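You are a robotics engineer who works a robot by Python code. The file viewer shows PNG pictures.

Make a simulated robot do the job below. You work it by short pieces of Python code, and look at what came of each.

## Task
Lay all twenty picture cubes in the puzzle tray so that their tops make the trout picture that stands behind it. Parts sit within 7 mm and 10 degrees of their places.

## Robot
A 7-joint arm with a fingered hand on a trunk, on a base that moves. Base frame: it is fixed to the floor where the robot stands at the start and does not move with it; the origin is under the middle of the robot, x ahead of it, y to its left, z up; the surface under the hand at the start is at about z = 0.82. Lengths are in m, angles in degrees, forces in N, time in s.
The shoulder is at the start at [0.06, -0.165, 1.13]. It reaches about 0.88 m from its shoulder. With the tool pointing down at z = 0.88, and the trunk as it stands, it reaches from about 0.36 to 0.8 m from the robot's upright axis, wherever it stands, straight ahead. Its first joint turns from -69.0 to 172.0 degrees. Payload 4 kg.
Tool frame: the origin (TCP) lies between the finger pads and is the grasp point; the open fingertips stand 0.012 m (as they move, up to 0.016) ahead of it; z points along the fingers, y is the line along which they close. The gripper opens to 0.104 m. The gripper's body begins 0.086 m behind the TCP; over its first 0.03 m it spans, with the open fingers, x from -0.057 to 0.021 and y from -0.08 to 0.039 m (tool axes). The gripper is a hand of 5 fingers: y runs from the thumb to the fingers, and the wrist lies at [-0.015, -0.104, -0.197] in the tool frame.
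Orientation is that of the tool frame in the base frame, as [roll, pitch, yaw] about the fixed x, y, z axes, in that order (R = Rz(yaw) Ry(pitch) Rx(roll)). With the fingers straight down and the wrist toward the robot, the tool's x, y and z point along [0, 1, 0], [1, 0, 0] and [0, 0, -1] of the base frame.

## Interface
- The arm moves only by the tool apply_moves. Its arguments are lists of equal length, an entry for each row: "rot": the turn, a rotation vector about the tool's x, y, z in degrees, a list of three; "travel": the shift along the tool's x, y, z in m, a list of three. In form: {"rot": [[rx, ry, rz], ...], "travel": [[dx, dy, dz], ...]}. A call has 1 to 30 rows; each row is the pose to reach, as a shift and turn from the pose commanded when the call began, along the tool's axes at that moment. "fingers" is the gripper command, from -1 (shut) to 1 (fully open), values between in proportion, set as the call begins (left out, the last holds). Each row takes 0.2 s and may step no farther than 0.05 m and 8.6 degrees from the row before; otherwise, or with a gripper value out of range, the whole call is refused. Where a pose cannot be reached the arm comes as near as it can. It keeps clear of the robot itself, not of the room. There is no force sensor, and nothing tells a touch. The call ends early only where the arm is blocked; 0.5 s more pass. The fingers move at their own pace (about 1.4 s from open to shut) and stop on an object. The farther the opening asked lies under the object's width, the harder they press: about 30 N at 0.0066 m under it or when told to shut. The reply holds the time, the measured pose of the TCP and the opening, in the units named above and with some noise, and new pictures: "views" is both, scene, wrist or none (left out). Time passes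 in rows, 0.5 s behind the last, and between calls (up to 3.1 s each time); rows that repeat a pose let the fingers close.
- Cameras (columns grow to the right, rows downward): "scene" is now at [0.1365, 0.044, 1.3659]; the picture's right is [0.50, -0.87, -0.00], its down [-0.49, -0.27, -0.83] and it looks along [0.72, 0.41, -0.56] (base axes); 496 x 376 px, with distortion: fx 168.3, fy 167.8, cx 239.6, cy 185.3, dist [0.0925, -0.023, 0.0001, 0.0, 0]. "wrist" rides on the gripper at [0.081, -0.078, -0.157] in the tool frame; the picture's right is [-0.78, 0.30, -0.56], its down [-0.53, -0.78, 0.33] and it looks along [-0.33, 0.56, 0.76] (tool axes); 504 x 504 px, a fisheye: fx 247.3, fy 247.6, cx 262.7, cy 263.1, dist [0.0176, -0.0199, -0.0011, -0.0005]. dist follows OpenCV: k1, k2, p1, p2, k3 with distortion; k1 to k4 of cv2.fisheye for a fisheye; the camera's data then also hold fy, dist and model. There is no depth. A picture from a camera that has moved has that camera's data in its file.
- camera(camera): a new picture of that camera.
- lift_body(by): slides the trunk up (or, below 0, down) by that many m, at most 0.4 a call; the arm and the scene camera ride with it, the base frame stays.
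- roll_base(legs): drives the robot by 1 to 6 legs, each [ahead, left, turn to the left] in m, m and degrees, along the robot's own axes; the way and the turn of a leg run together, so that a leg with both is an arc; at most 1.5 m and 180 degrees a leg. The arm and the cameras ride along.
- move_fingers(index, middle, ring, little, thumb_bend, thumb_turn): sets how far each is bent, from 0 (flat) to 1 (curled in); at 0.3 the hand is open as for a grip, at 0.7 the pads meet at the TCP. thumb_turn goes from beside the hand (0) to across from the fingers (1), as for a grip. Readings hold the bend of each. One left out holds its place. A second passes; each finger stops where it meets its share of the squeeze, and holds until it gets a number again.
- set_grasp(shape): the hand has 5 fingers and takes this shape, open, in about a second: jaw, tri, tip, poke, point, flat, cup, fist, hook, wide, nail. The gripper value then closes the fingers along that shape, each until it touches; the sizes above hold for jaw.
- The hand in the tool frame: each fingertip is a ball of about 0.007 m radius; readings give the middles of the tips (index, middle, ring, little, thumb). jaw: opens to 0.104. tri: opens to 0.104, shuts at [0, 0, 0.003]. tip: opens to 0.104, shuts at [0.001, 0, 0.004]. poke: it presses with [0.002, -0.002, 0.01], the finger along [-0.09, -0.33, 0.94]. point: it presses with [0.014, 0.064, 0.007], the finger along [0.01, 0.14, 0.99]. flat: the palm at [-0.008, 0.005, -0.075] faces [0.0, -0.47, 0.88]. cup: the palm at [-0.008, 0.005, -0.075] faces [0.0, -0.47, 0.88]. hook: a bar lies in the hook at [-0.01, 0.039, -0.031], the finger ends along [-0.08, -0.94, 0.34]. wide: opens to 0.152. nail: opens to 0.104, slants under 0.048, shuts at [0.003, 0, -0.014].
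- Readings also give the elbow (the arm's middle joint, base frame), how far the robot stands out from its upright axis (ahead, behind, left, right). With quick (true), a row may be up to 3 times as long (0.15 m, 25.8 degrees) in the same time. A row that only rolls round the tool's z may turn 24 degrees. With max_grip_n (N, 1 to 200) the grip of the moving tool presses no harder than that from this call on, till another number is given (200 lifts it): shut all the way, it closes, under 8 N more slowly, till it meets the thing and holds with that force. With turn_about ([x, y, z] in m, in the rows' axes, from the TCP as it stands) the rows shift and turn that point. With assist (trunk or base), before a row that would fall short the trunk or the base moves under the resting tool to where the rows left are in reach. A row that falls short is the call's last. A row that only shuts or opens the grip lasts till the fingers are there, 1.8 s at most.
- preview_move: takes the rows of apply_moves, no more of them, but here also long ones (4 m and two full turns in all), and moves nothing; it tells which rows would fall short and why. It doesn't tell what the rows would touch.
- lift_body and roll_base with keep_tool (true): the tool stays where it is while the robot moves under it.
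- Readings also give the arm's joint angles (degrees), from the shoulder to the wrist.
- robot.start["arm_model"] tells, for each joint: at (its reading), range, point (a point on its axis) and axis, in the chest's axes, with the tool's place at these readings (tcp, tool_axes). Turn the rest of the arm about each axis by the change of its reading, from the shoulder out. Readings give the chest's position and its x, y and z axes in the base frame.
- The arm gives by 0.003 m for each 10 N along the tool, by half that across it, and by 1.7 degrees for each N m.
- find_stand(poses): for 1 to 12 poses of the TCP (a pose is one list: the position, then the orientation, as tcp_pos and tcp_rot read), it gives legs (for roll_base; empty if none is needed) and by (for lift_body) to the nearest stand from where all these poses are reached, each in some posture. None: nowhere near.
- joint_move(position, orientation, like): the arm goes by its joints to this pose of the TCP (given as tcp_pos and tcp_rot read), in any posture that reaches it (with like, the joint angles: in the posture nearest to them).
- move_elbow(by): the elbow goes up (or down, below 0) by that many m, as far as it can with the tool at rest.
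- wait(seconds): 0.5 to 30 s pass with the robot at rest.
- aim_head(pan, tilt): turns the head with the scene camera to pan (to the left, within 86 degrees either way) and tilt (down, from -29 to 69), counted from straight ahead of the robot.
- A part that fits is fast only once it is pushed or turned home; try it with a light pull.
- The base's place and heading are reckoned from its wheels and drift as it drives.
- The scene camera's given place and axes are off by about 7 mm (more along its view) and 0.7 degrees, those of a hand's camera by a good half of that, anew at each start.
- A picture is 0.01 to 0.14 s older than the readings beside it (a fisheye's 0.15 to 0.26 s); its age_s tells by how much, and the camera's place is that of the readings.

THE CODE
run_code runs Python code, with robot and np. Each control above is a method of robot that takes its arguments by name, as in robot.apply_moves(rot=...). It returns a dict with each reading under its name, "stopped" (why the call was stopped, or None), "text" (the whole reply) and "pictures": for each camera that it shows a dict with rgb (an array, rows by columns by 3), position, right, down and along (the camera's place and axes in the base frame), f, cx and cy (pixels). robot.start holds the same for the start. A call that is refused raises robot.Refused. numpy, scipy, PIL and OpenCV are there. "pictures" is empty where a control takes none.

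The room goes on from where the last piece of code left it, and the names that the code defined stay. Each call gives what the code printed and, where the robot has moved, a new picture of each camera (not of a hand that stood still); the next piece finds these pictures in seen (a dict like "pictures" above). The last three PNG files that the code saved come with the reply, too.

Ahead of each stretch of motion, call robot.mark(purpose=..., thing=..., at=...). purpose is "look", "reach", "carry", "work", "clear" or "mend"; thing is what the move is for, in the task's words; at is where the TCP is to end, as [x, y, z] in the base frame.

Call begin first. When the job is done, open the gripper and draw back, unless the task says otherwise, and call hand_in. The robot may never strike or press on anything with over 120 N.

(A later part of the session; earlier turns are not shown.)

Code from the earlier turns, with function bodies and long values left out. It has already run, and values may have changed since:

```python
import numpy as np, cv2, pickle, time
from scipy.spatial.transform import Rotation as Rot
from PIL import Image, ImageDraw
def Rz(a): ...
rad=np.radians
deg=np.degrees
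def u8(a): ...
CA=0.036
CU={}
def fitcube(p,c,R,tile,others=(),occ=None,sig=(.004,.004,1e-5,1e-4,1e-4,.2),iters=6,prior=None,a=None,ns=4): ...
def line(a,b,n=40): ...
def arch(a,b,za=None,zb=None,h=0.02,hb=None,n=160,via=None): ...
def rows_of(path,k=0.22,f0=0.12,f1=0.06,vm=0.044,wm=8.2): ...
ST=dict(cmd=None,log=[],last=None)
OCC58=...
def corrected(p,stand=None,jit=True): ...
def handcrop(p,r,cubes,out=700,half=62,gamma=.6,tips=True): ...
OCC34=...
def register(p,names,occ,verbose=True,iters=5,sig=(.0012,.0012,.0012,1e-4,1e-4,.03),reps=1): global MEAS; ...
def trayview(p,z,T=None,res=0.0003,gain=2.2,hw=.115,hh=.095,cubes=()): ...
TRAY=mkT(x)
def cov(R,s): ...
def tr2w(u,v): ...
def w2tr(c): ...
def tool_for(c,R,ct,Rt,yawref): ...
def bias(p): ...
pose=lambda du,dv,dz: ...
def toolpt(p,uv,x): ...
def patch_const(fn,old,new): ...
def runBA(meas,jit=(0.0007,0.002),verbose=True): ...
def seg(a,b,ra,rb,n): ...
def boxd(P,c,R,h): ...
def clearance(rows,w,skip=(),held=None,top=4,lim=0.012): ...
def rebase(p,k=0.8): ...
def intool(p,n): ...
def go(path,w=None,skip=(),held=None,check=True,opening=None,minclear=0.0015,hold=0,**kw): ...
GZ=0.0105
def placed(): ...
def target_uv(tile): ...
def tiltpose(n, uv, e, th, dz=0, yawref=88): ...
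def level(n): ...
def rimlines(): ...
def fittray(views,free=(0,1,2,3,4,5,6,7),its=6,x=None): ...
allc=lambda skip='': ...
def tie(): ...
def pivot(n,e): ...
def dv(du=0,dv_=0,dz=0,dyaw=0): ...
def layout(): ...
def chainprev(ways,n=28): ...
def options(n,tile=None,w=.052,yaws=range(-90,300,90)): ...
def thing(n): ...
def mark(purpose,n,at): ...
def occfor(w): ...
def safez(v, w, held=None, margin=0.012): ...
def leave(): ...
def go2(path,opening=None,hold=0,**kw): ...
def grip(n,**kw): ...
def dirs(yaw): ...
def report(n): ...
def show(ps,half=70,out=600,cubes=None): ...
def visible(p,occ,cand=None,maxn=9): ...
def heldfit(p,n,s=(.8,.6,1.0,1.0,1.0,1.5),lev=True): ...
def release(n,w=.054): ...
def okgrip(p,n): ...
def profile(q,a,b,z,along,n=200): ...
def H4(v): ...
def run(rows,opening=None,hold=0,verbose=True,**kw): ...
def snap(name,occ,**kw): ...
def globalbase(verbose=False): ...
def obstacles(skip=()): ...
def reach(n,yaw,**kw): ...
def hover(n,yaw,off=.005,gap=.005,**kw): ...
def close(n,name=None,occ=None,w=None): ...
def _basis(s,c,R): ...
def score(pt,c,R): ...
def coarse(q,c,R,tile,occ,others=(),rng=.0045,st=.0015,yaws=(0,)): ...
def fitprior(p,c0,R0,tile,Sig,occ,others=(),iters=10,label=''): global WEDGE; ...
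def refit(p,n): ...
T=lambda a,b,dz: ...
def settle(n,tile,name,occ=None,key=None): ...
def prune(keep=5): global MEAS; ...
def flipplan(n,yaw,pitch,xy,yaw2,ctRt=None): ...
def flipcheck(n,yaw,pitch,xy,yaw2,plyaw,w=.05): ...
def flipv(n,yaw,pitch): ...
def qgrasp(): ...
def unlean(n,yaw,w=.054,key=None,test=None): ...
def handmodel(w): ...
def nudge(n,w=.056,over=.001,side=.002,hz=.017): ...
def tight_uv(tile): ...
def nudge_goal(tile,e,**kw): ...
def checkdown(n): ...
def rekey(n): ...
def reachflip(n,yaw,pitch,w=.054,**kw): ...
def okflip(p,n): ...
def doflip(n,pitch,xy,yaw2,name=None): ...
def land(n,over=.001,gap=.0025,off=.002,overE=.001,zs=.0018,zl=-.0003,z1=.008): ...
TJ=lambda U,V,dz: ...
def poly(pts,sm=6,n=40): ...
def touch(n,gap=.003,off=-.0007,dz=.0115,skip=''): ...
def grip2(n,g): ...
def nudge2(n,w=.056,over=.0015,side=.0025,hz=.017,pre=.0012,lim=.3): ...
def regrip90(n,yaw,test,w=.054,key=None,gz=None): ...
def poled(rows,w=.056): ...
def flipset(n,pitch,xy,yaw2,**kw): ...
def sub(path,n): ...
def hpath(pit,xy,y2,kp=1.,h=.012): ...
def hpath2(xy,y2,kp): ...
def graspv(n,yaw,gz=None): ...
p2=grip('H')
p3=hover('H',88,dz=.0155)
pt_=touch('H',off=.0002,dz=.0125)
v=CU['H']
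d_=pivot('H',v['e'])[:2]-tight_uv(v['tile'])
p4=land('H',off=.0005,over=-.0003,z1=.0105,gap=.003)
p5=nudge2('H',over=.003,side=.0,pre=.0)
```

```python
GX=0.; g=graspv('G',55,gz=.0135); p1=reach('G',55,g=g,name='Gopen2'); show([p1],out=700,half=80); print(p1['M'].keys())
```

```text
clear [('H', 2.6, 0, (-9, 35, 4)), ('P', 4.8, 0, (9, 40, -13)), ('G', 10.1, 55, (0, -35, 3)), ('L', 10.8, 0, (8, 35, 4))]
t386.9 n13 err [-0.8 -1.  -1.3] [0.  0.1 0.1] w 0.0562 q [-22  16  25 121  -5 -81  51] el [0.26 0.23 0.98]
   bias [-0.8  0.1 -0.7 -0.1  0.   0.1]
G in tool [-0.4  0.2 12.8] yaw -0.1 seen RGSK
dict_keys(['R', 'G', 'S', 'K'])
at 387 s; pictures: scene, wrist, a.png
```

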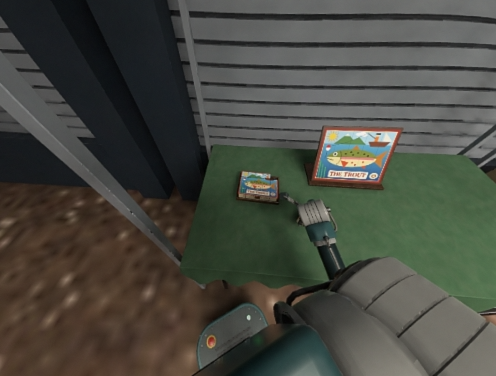

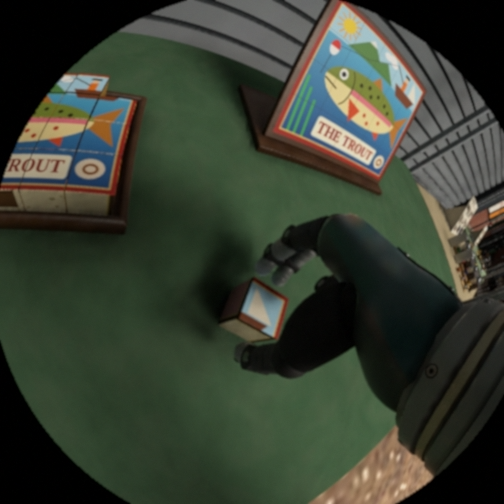

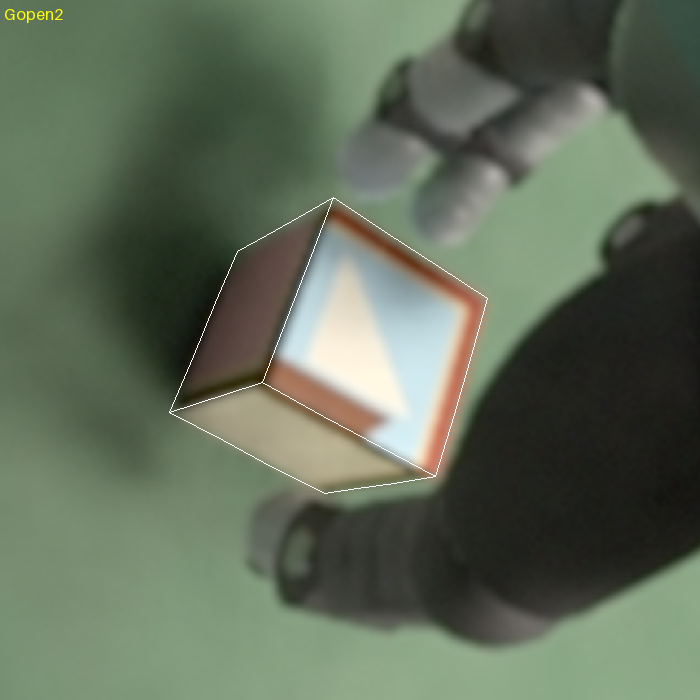

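```python
p2=grip('G'); assert abs(CU['G']['ct'][2]-.013)<.003 and ST['last']['gripper_width']<.0352
p3=hover('G',88,th=23,gap=.002,dz=.0165); print(list(p3['M'])); layout(); show([p2,p3],out=700,half=90)
v=CU['G']; uv=target_uv(v['tile'])
for gp,dz in [(-.001,.0125),(-.001,.004),(0,.0012)]:
    t=tiltpose('G',uv-v['e']*gp,v['e'],23,dz=dz,yawref=88); print(gp,dz,clearance([t],.034,held=(v['ct'],v['Rt'])),clearance([t],.056))
```

```text
t389.1 n1 err [ 0.3 -1.3 -0.2] [-0.   0.1  0. ] w 0.0331 q [-22  16  25 121  -6 -81  51] el [0.26 0.23 0.99]
   bias [ 0.7 -0.3 -0.3 -0.   0.1  0.1]
G closed [0.6613 0.2599 0.8369] tool mm [-0.1  0.4 12.5] free turn [ 0.7  3.  -0.6] rms 4.9 depth -3.3
   tips [[8.5, 24.0, 3.7], [-9.9, 22.7, 3.1], [0.2, -24.4, 3.0]]
clear [('cube-P', 4.6, 52, ''), ('cube-H', 4.8, 58, ''), ('cube-L', 7.6, 58, ''), ('cube-rim', 11.0, 59, '')]
t393.0 n13 err [-0.9 -1.4  1.4] [ 0.1 -0.  -0.2] w 0.0311 q [ 33  32   3  63  20 -87  16] el [0.55 0.3  1.06]
   bias [ 0.1 -0.2 -0.9 -0.  -0.  -0.2]
G [0.8767 0.371  0.8649] tool mm [-0.   0.7 12.2] free turn [0.7 1.  0.5] rms 5.3 depth 0.1
   flat place - target mm [ 5.3  2.6 15.7]
['N', 'T', 'P', 'O', 'E', 'L', 'J', 'Q', 'B']
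   J  0.9  1.4 -0.8 | T  0.6  1.5 -0.9 | N  0.7  0.9 -0.9 | P  0.9  1.8 -1.2 |                 
   B  0.3 -0.0 -0.4 | E  0.1 -0.2  0.1 | O  0.3 -0.2 -0.2 | L  0.2 -0.4 -0.5 | H  0.7 -0.3 -0.1
   M -0.6  1.1 -0.5 | C  0.2 -0.3 -0.2 | Q  0.2 -0.4 -0.5 | A -0.0 -0.4 -0.4 | K  0.5 -0.8 -0.2
   D -0.0 -0.0 -0.4 | I  0.3 -0.2 -0.0 | F  0.3 -0.3 -0.1 | S  0.3 -0.6 -0.2 | R  0.5 -0.8 -0.2
-0.001 0.0125 [('cube-P', -0.3, 0, ''), ('cube-H', 1.8, 0, ''), ('cube-L', 2.2, 0, ''), ('cube-rim', 6.0, 0, '')] []
-0.001 0.004 [('cube-P', -0.3, 0, ''), ('cube-H', 1.8, 0, ''), ('cube-L', 2.2, 0, ''), ('cube-rim', 3.1, 0, '')] [('H', 7.3, 0, (0, -35, 3)), ('rim', 11.9, 0, (-9, 35, 4))]
0 0.0012 [('cube-P', -0.3, 0, ''), ('H', 2.7, 0, (0, -25, 3)), ('cube-H', 2.8, 0, ''), ('cube-rim', 3.1, 0, '')] [('H', 4.5, 0, (0, -35, 3)), ('rim', 10.7, 0, (-9, 35, 4))]
at 393 s; pictures: scene, wrist, a.png
```

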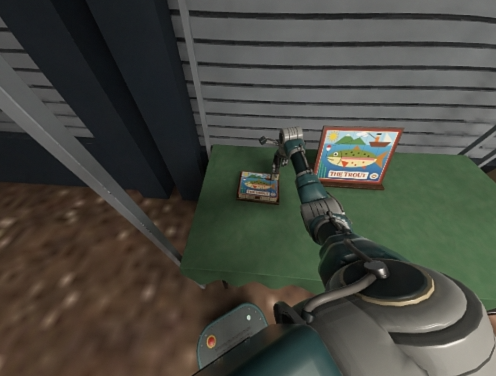

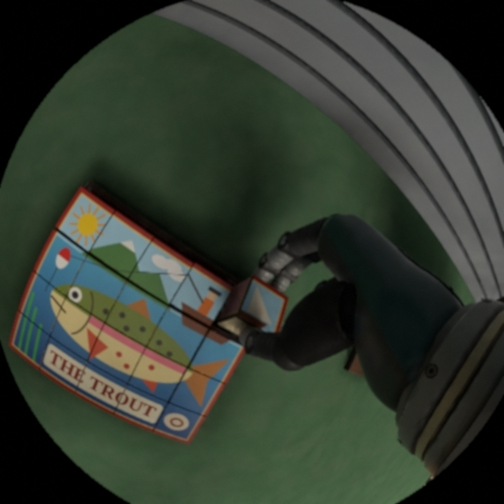

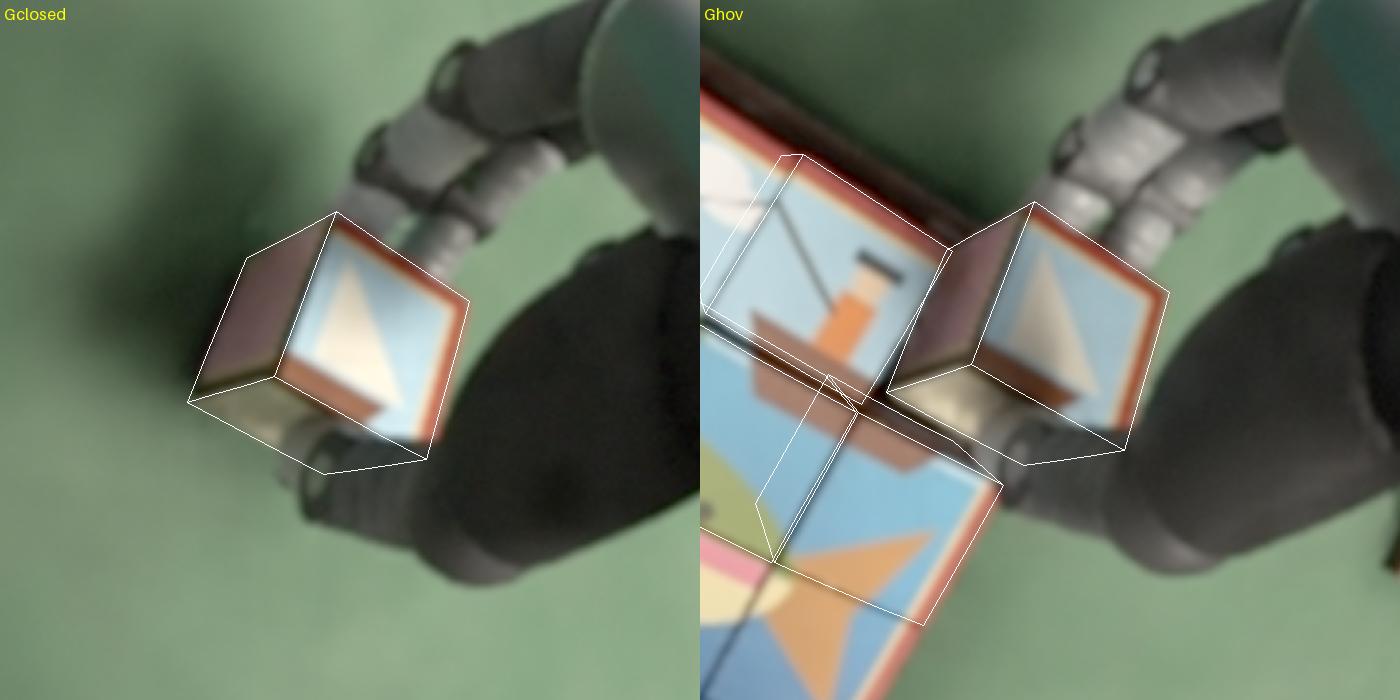

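```python
pt_=touch('G',gap=-.0005,off=.0012,dz=.0125); v=CU['G']; d_=pivot('G',v['e'])[:2]-target_uv(v['tile']); print(d_*1e3, pivot('G',v['e'])*1e3); show([pt_],out=900,half=70)
```

```text
t394.1 n3 err [-0.1 -0.1  1.9] [0.1 0.2 0.3] w 0.0333 q [ 32  32   3  64  21 -87  16] el [0.54 0.3  1.06]
   bias [-0.4 -0.1  1.2  0.1  0.2  0.2]
G [0.8729 0.3755 0.8629] tool mm [-0.1  0.3 12.3] free turn [1.2 0.8 0.3] rms 5.5 depth -0.9
   flat place - target mm [ 1.  -1.4 13.7]
   seen NTOPELJQB
[ 1.0344 -1.3961] [71.8745 50.3666 13.7005]
at 394 s; pictures: scene, wrist, a.png
```

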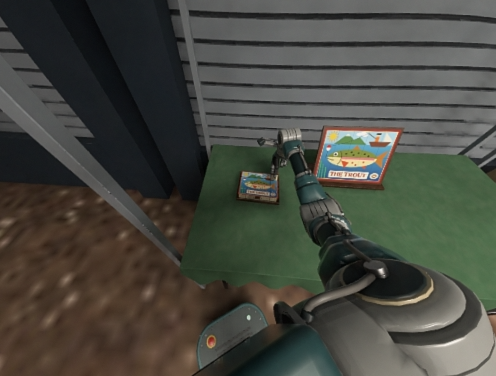

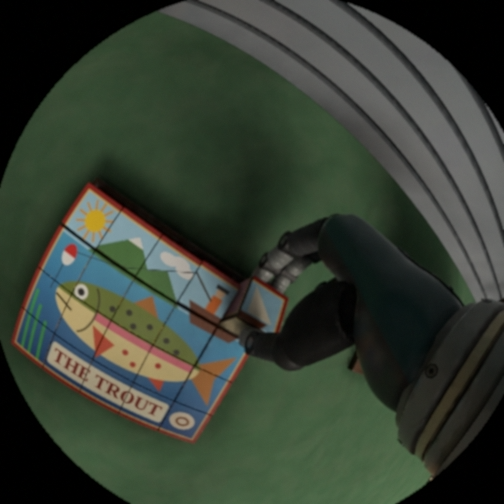

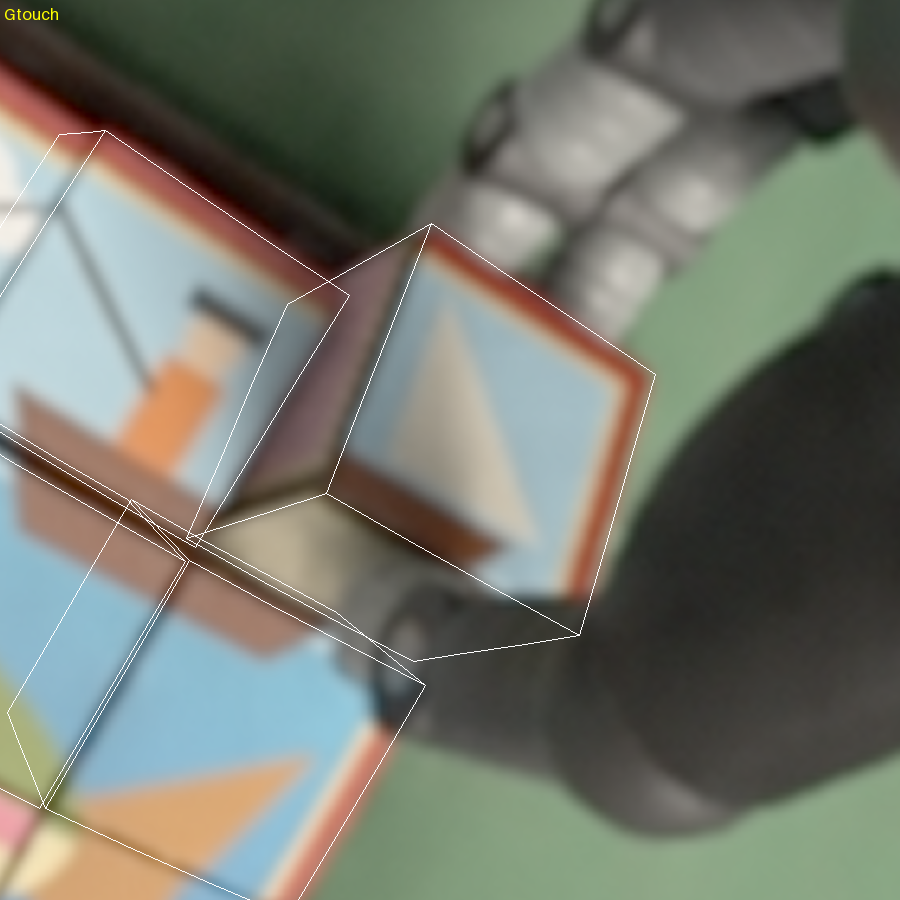

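```python
uv=target_uv(v['tile']); TG=lambda gp,dz: tiltpose('G',uv-v['e']*gp+[.0006,0],v['e'],23,dz=dz,yawref=88)
c0=ST['cmd'].copy(); a1=TG(-.0005,.006); a2=TG(.0003,.0012); print(np.round((a1-c0)*1e3,1)[:3],np.round((a2-c0)*1e3,1)[:3])
r=run(rows_of(np.r_[line(c0,a1),line(a1,a2)],k=.03,f0=.07,f1=.03))
p4=snap('Gdown',OCC34,verbose=False); tie(); heldfit(p4,'G',s=(1.5,1,1.5,1,1,1.5)); report('G'); rebase(p4,.8); show([pt_,p4],out=700,half=70); print(clearance([ST['cmd']],.056))
```

```text
[ 0.9  0.2 -7.8] [  1.7   0.1 -12.6]
t395.6 n5 err [-1.4 -0.5 -0.2] [-0.1 -0.3 -0. ] w 0.0324 q [ 32  31   3  62  21 -85  15] el [0.54 0.3  1.05]
   bias [-1.1  0.3 -0.6 -0.2 -0.3  0.1]
G [0.8731 0.3758 0.8496] tool mm [-0.3  0.  12.6] free turn [1.  0.1 0.3] rms 5.7 depth -0.2
   flat place - target mm [ 0.4 -1.1  0.5]
[('H', 3.9, 0, (0, -35, 3)), ('rim', 10.4, 0, (8, 35, 4))]
at 396 s; pictures: scene, wrist, a.png
```

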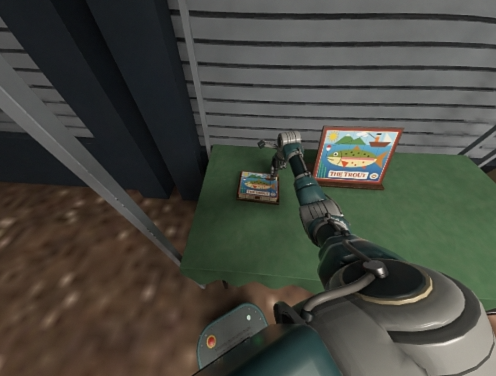

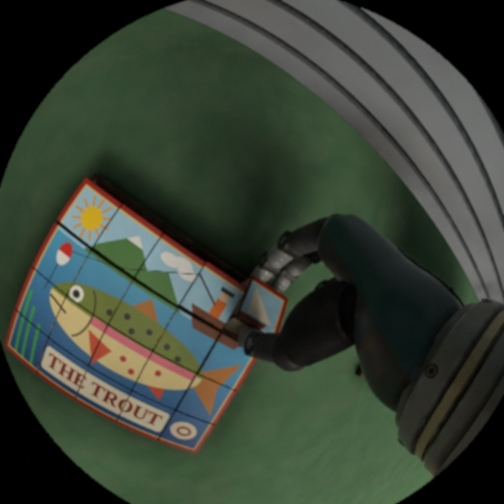

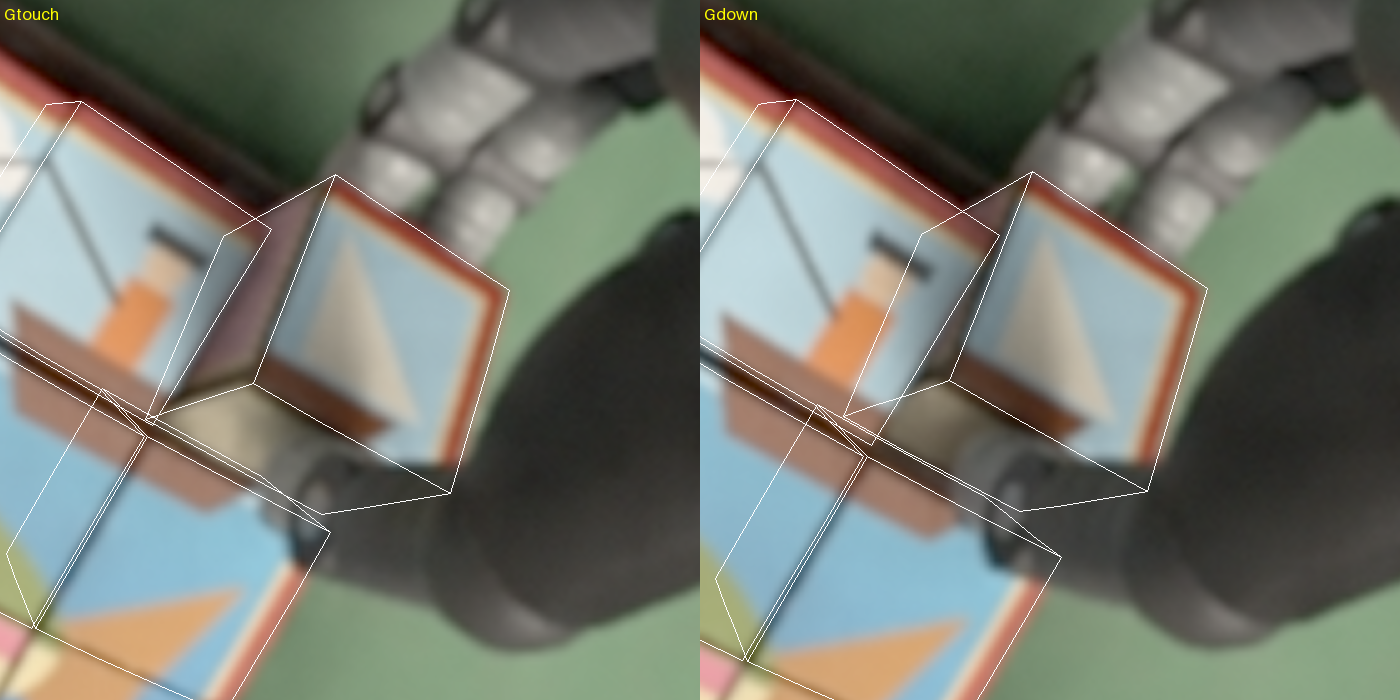

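```python
g=ST['cmd']+dv(.0003,.0017,.0005); r=run([g])
p=snap('Gdown2',OCC34,verbose=False); tie(); heldfit(p,'G',s=(1.5,1,1.5,1,1,1.5)); report('G'); assert np.abs(p['fit']['dev']).max()<6
mark('clear','G',g); r=run([g],opening=.058); ST['w']=.058; ST['back']=None
p5=snap('Gset',OCC58,verbose=False); q=corrected(p5); v=CU['G']
c0=np.r_[tr2w(*(uv+[.001,.001])),TRAY['zf']+CA/2]; R0=Rz(rad(TRAY['yaw']))
f=fitcube(q,c0,R0,v['tile'],[(u['c'],u['R']) for m,u in CU.items() if m!='G'],occ=OCC58,sig=(.004,.004,.003,.2,.2,.1),iters=10); p5['fit']=f
print((w2tr(f['c'])-uv)*1e3,(f['c'][2]-c0[2])*1e3,deg(Rot.from_matrix(R0.T@f['R']).as_rotvec()),f['rms'],f['vis'])
handcrop(p5,p5['r'],[(c0,R0)],out=800,half=80,tips=False).save('a.png'); handcrop(p5,p5['r'],[],out=800,half=80,tips=False).save('b.png')
```

```text
t396.3 n1 err [-1.8 -0.2 -0.4] [ 0.3  0.1 -0.1] w 0.0329 q [ 32  31   3  62  21 -85  15] el [0.54 0.3  1.06]
   bias [-1.1  0.3 -0.7  0.1 -0.  -0. ]
G [0.8736 0.3757 0.8496] tool mm [-0.4 -0.3 12.7] free turn [2.4 0.1 0.1] rms 5.5 depth -0.9
   flat place - target mm [ 0.6 -0.7  0.5]
t398.0 n1 err [-0.6 -1.3 -0.7] [ 0.1  0.1 -0.1] w 0.0582 q [ 32  31   3  62  21 -85  15] el [0.54 0.3  1.06]
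   bias [-0.1  0.1 -0.7 -0.1 -0.   0. ]
[0.0209 0.9163] -1.428886425263065 [1.8749 8.9148 0.4409] 6.796897547331703 0.6191496963201143
at 398 s; pictures: scene, wrist, a.png, b.png
```

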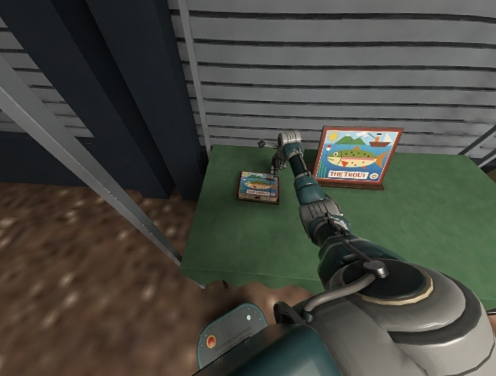

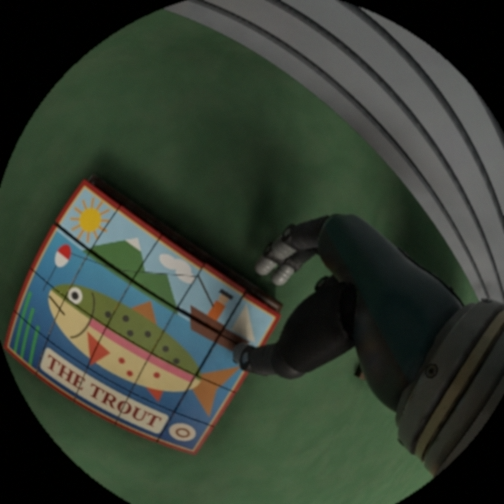

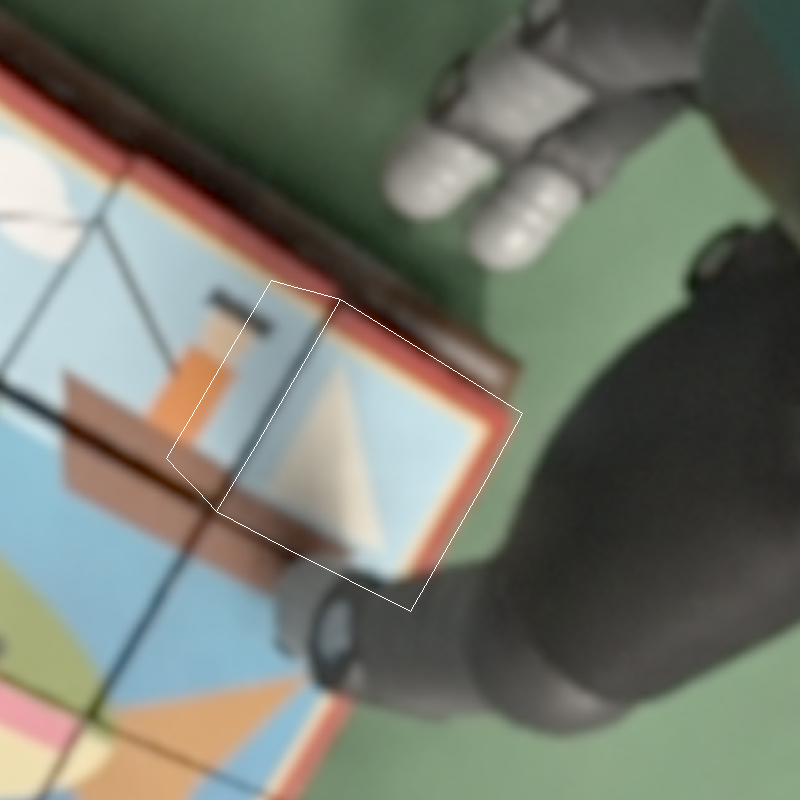

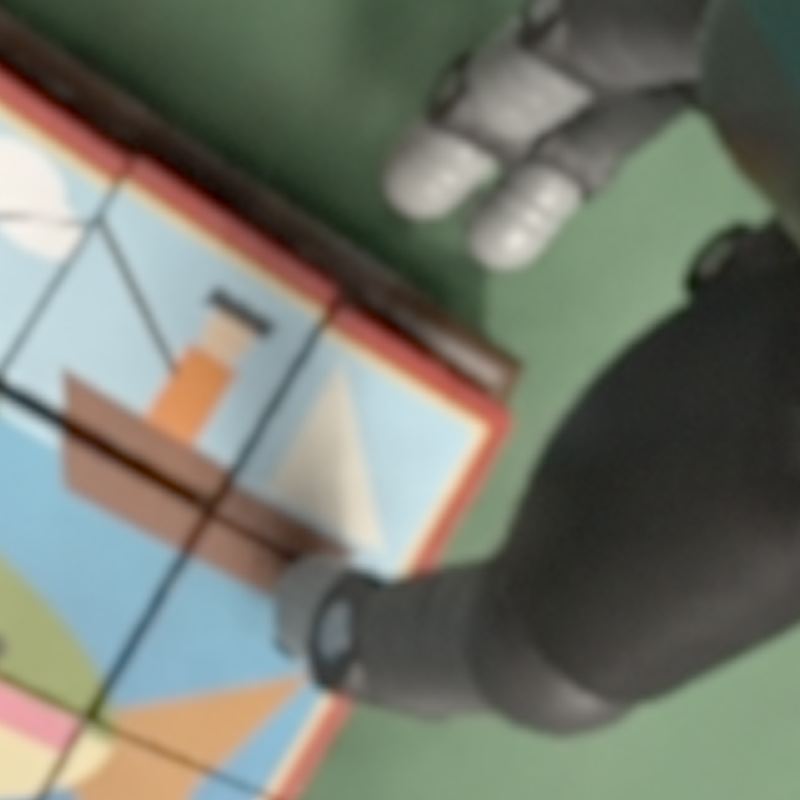

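```python
v.update(c=np.r_[tr2w(*(uv+[.0003,.0003])),TRAY['zf']+CA/2],R=R0,Rb=np.eye(3),key='G@1',held=False); globalbase()
c0=ST['cmd'].copy(); g=np.array([.72,.30,.96,180,0,80]); path=arch(c0,g,za=c0[2]+.035,h=.04,hb=0); cl=clearance(path[::3],.058,lim=.05); print(cl); assert all(c_[1]>2 for c_ in cl)
mark('clear','G',g); r=go2(path)
pf=snap('final',OCC58,n=10,reg=False); q=corrected(pf); names=list(CU); 
for n in 'GHKP': rekey(n)
pf['M']=register(pf,names,OCC58,iters=5,verbose=False); print(''.join(pf['M'])); tie(); layout()
trayview(pf,TRAY['zf']+CA,res=.0002,gain=1.7).save('a.png')
Image.fromarray(u8(pf['rgb']*1.5)).resize((1260,1260),Image.BICUBIC).save('b.png')
```

```text
[('H', 5.0, 0, (0, -36, 3)), ('G', 5.1, 0, (0, -36, 3)), ('rim', 13.5, 0, (8, 36, 4)), ('L', 15.6, 0, (0, -36, 3))]
t400.8 n11 err [ 0.9 -0.2  1.4] [-0.1  0.1 -0.2] w 0.0585 q [-11  28  28 125  16 -91  29] el [0.35 0.2  1.  ]
ACDEFGHIKLMNOPQRST
   J  1.0  1.6 -0.8 | T  0.6  1.8 -0.8 | N  0.7  1.2 -0.8 | P  0.6  2.0 -0.7 | G  1.2 -0.1 -0.1
   B  0.3  0.2 -0.4 | E  0.2 -0.1  0.2 | O  0.3  0.0 -0.2 | L  0.3 -0.2 -0.3 | H  1.3 -0.2 -0.3
   M -0.4  0.9 -0.5 | C  0.2 -0.1 -0.1 | Q  0.3 -0.2 -0.4 | A  0.0 -0.2 -0.4 | K  0.9 -0.3  0.1
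   D -0.0 -0.0 -0.4 | I  0.3 -0.1 -0.0 | F  0.3 -0.1 -0.1 | S  0.3 -0.4 -0.2 | R  0.6 -0.6 -0.1
at 401 s; pictures: scene, wrist, a.png, b.png
```

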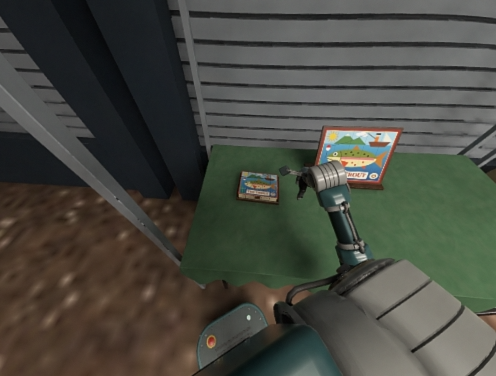

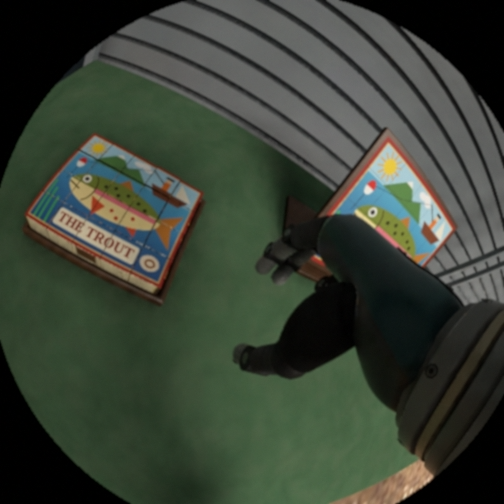

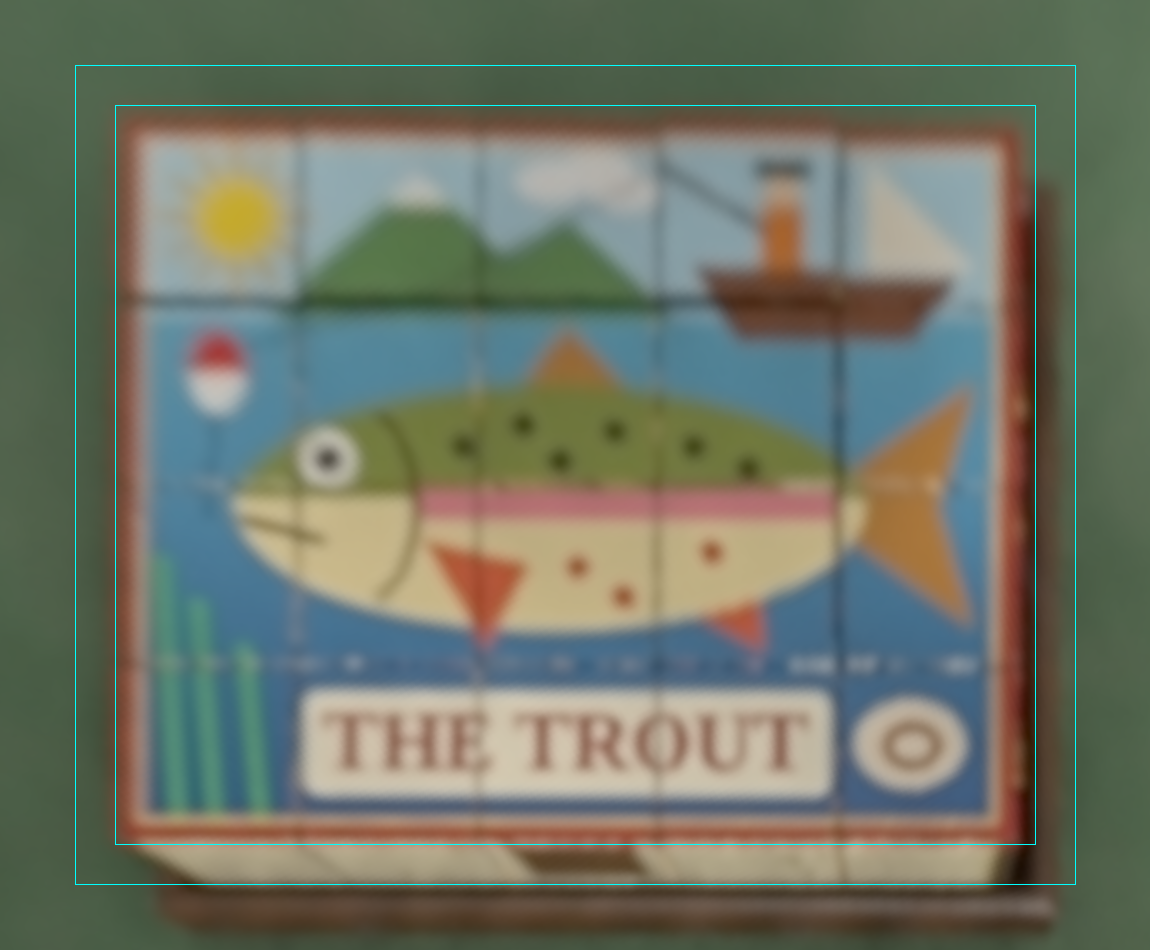

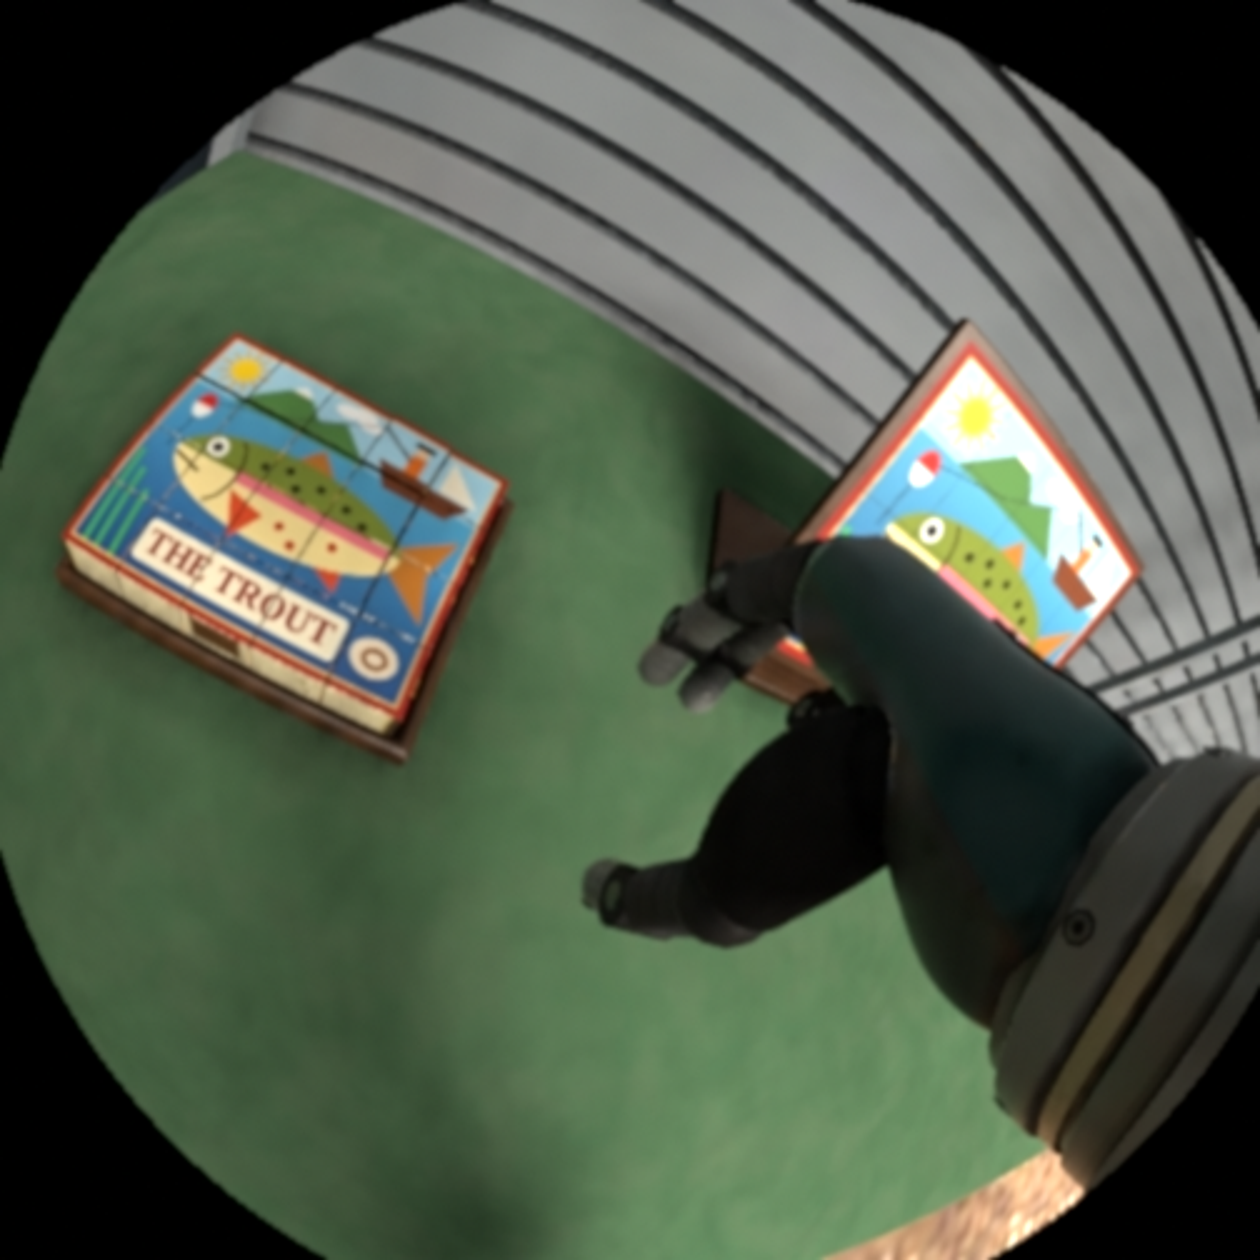

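Request:
hand_in()

```text
Handed in.
```

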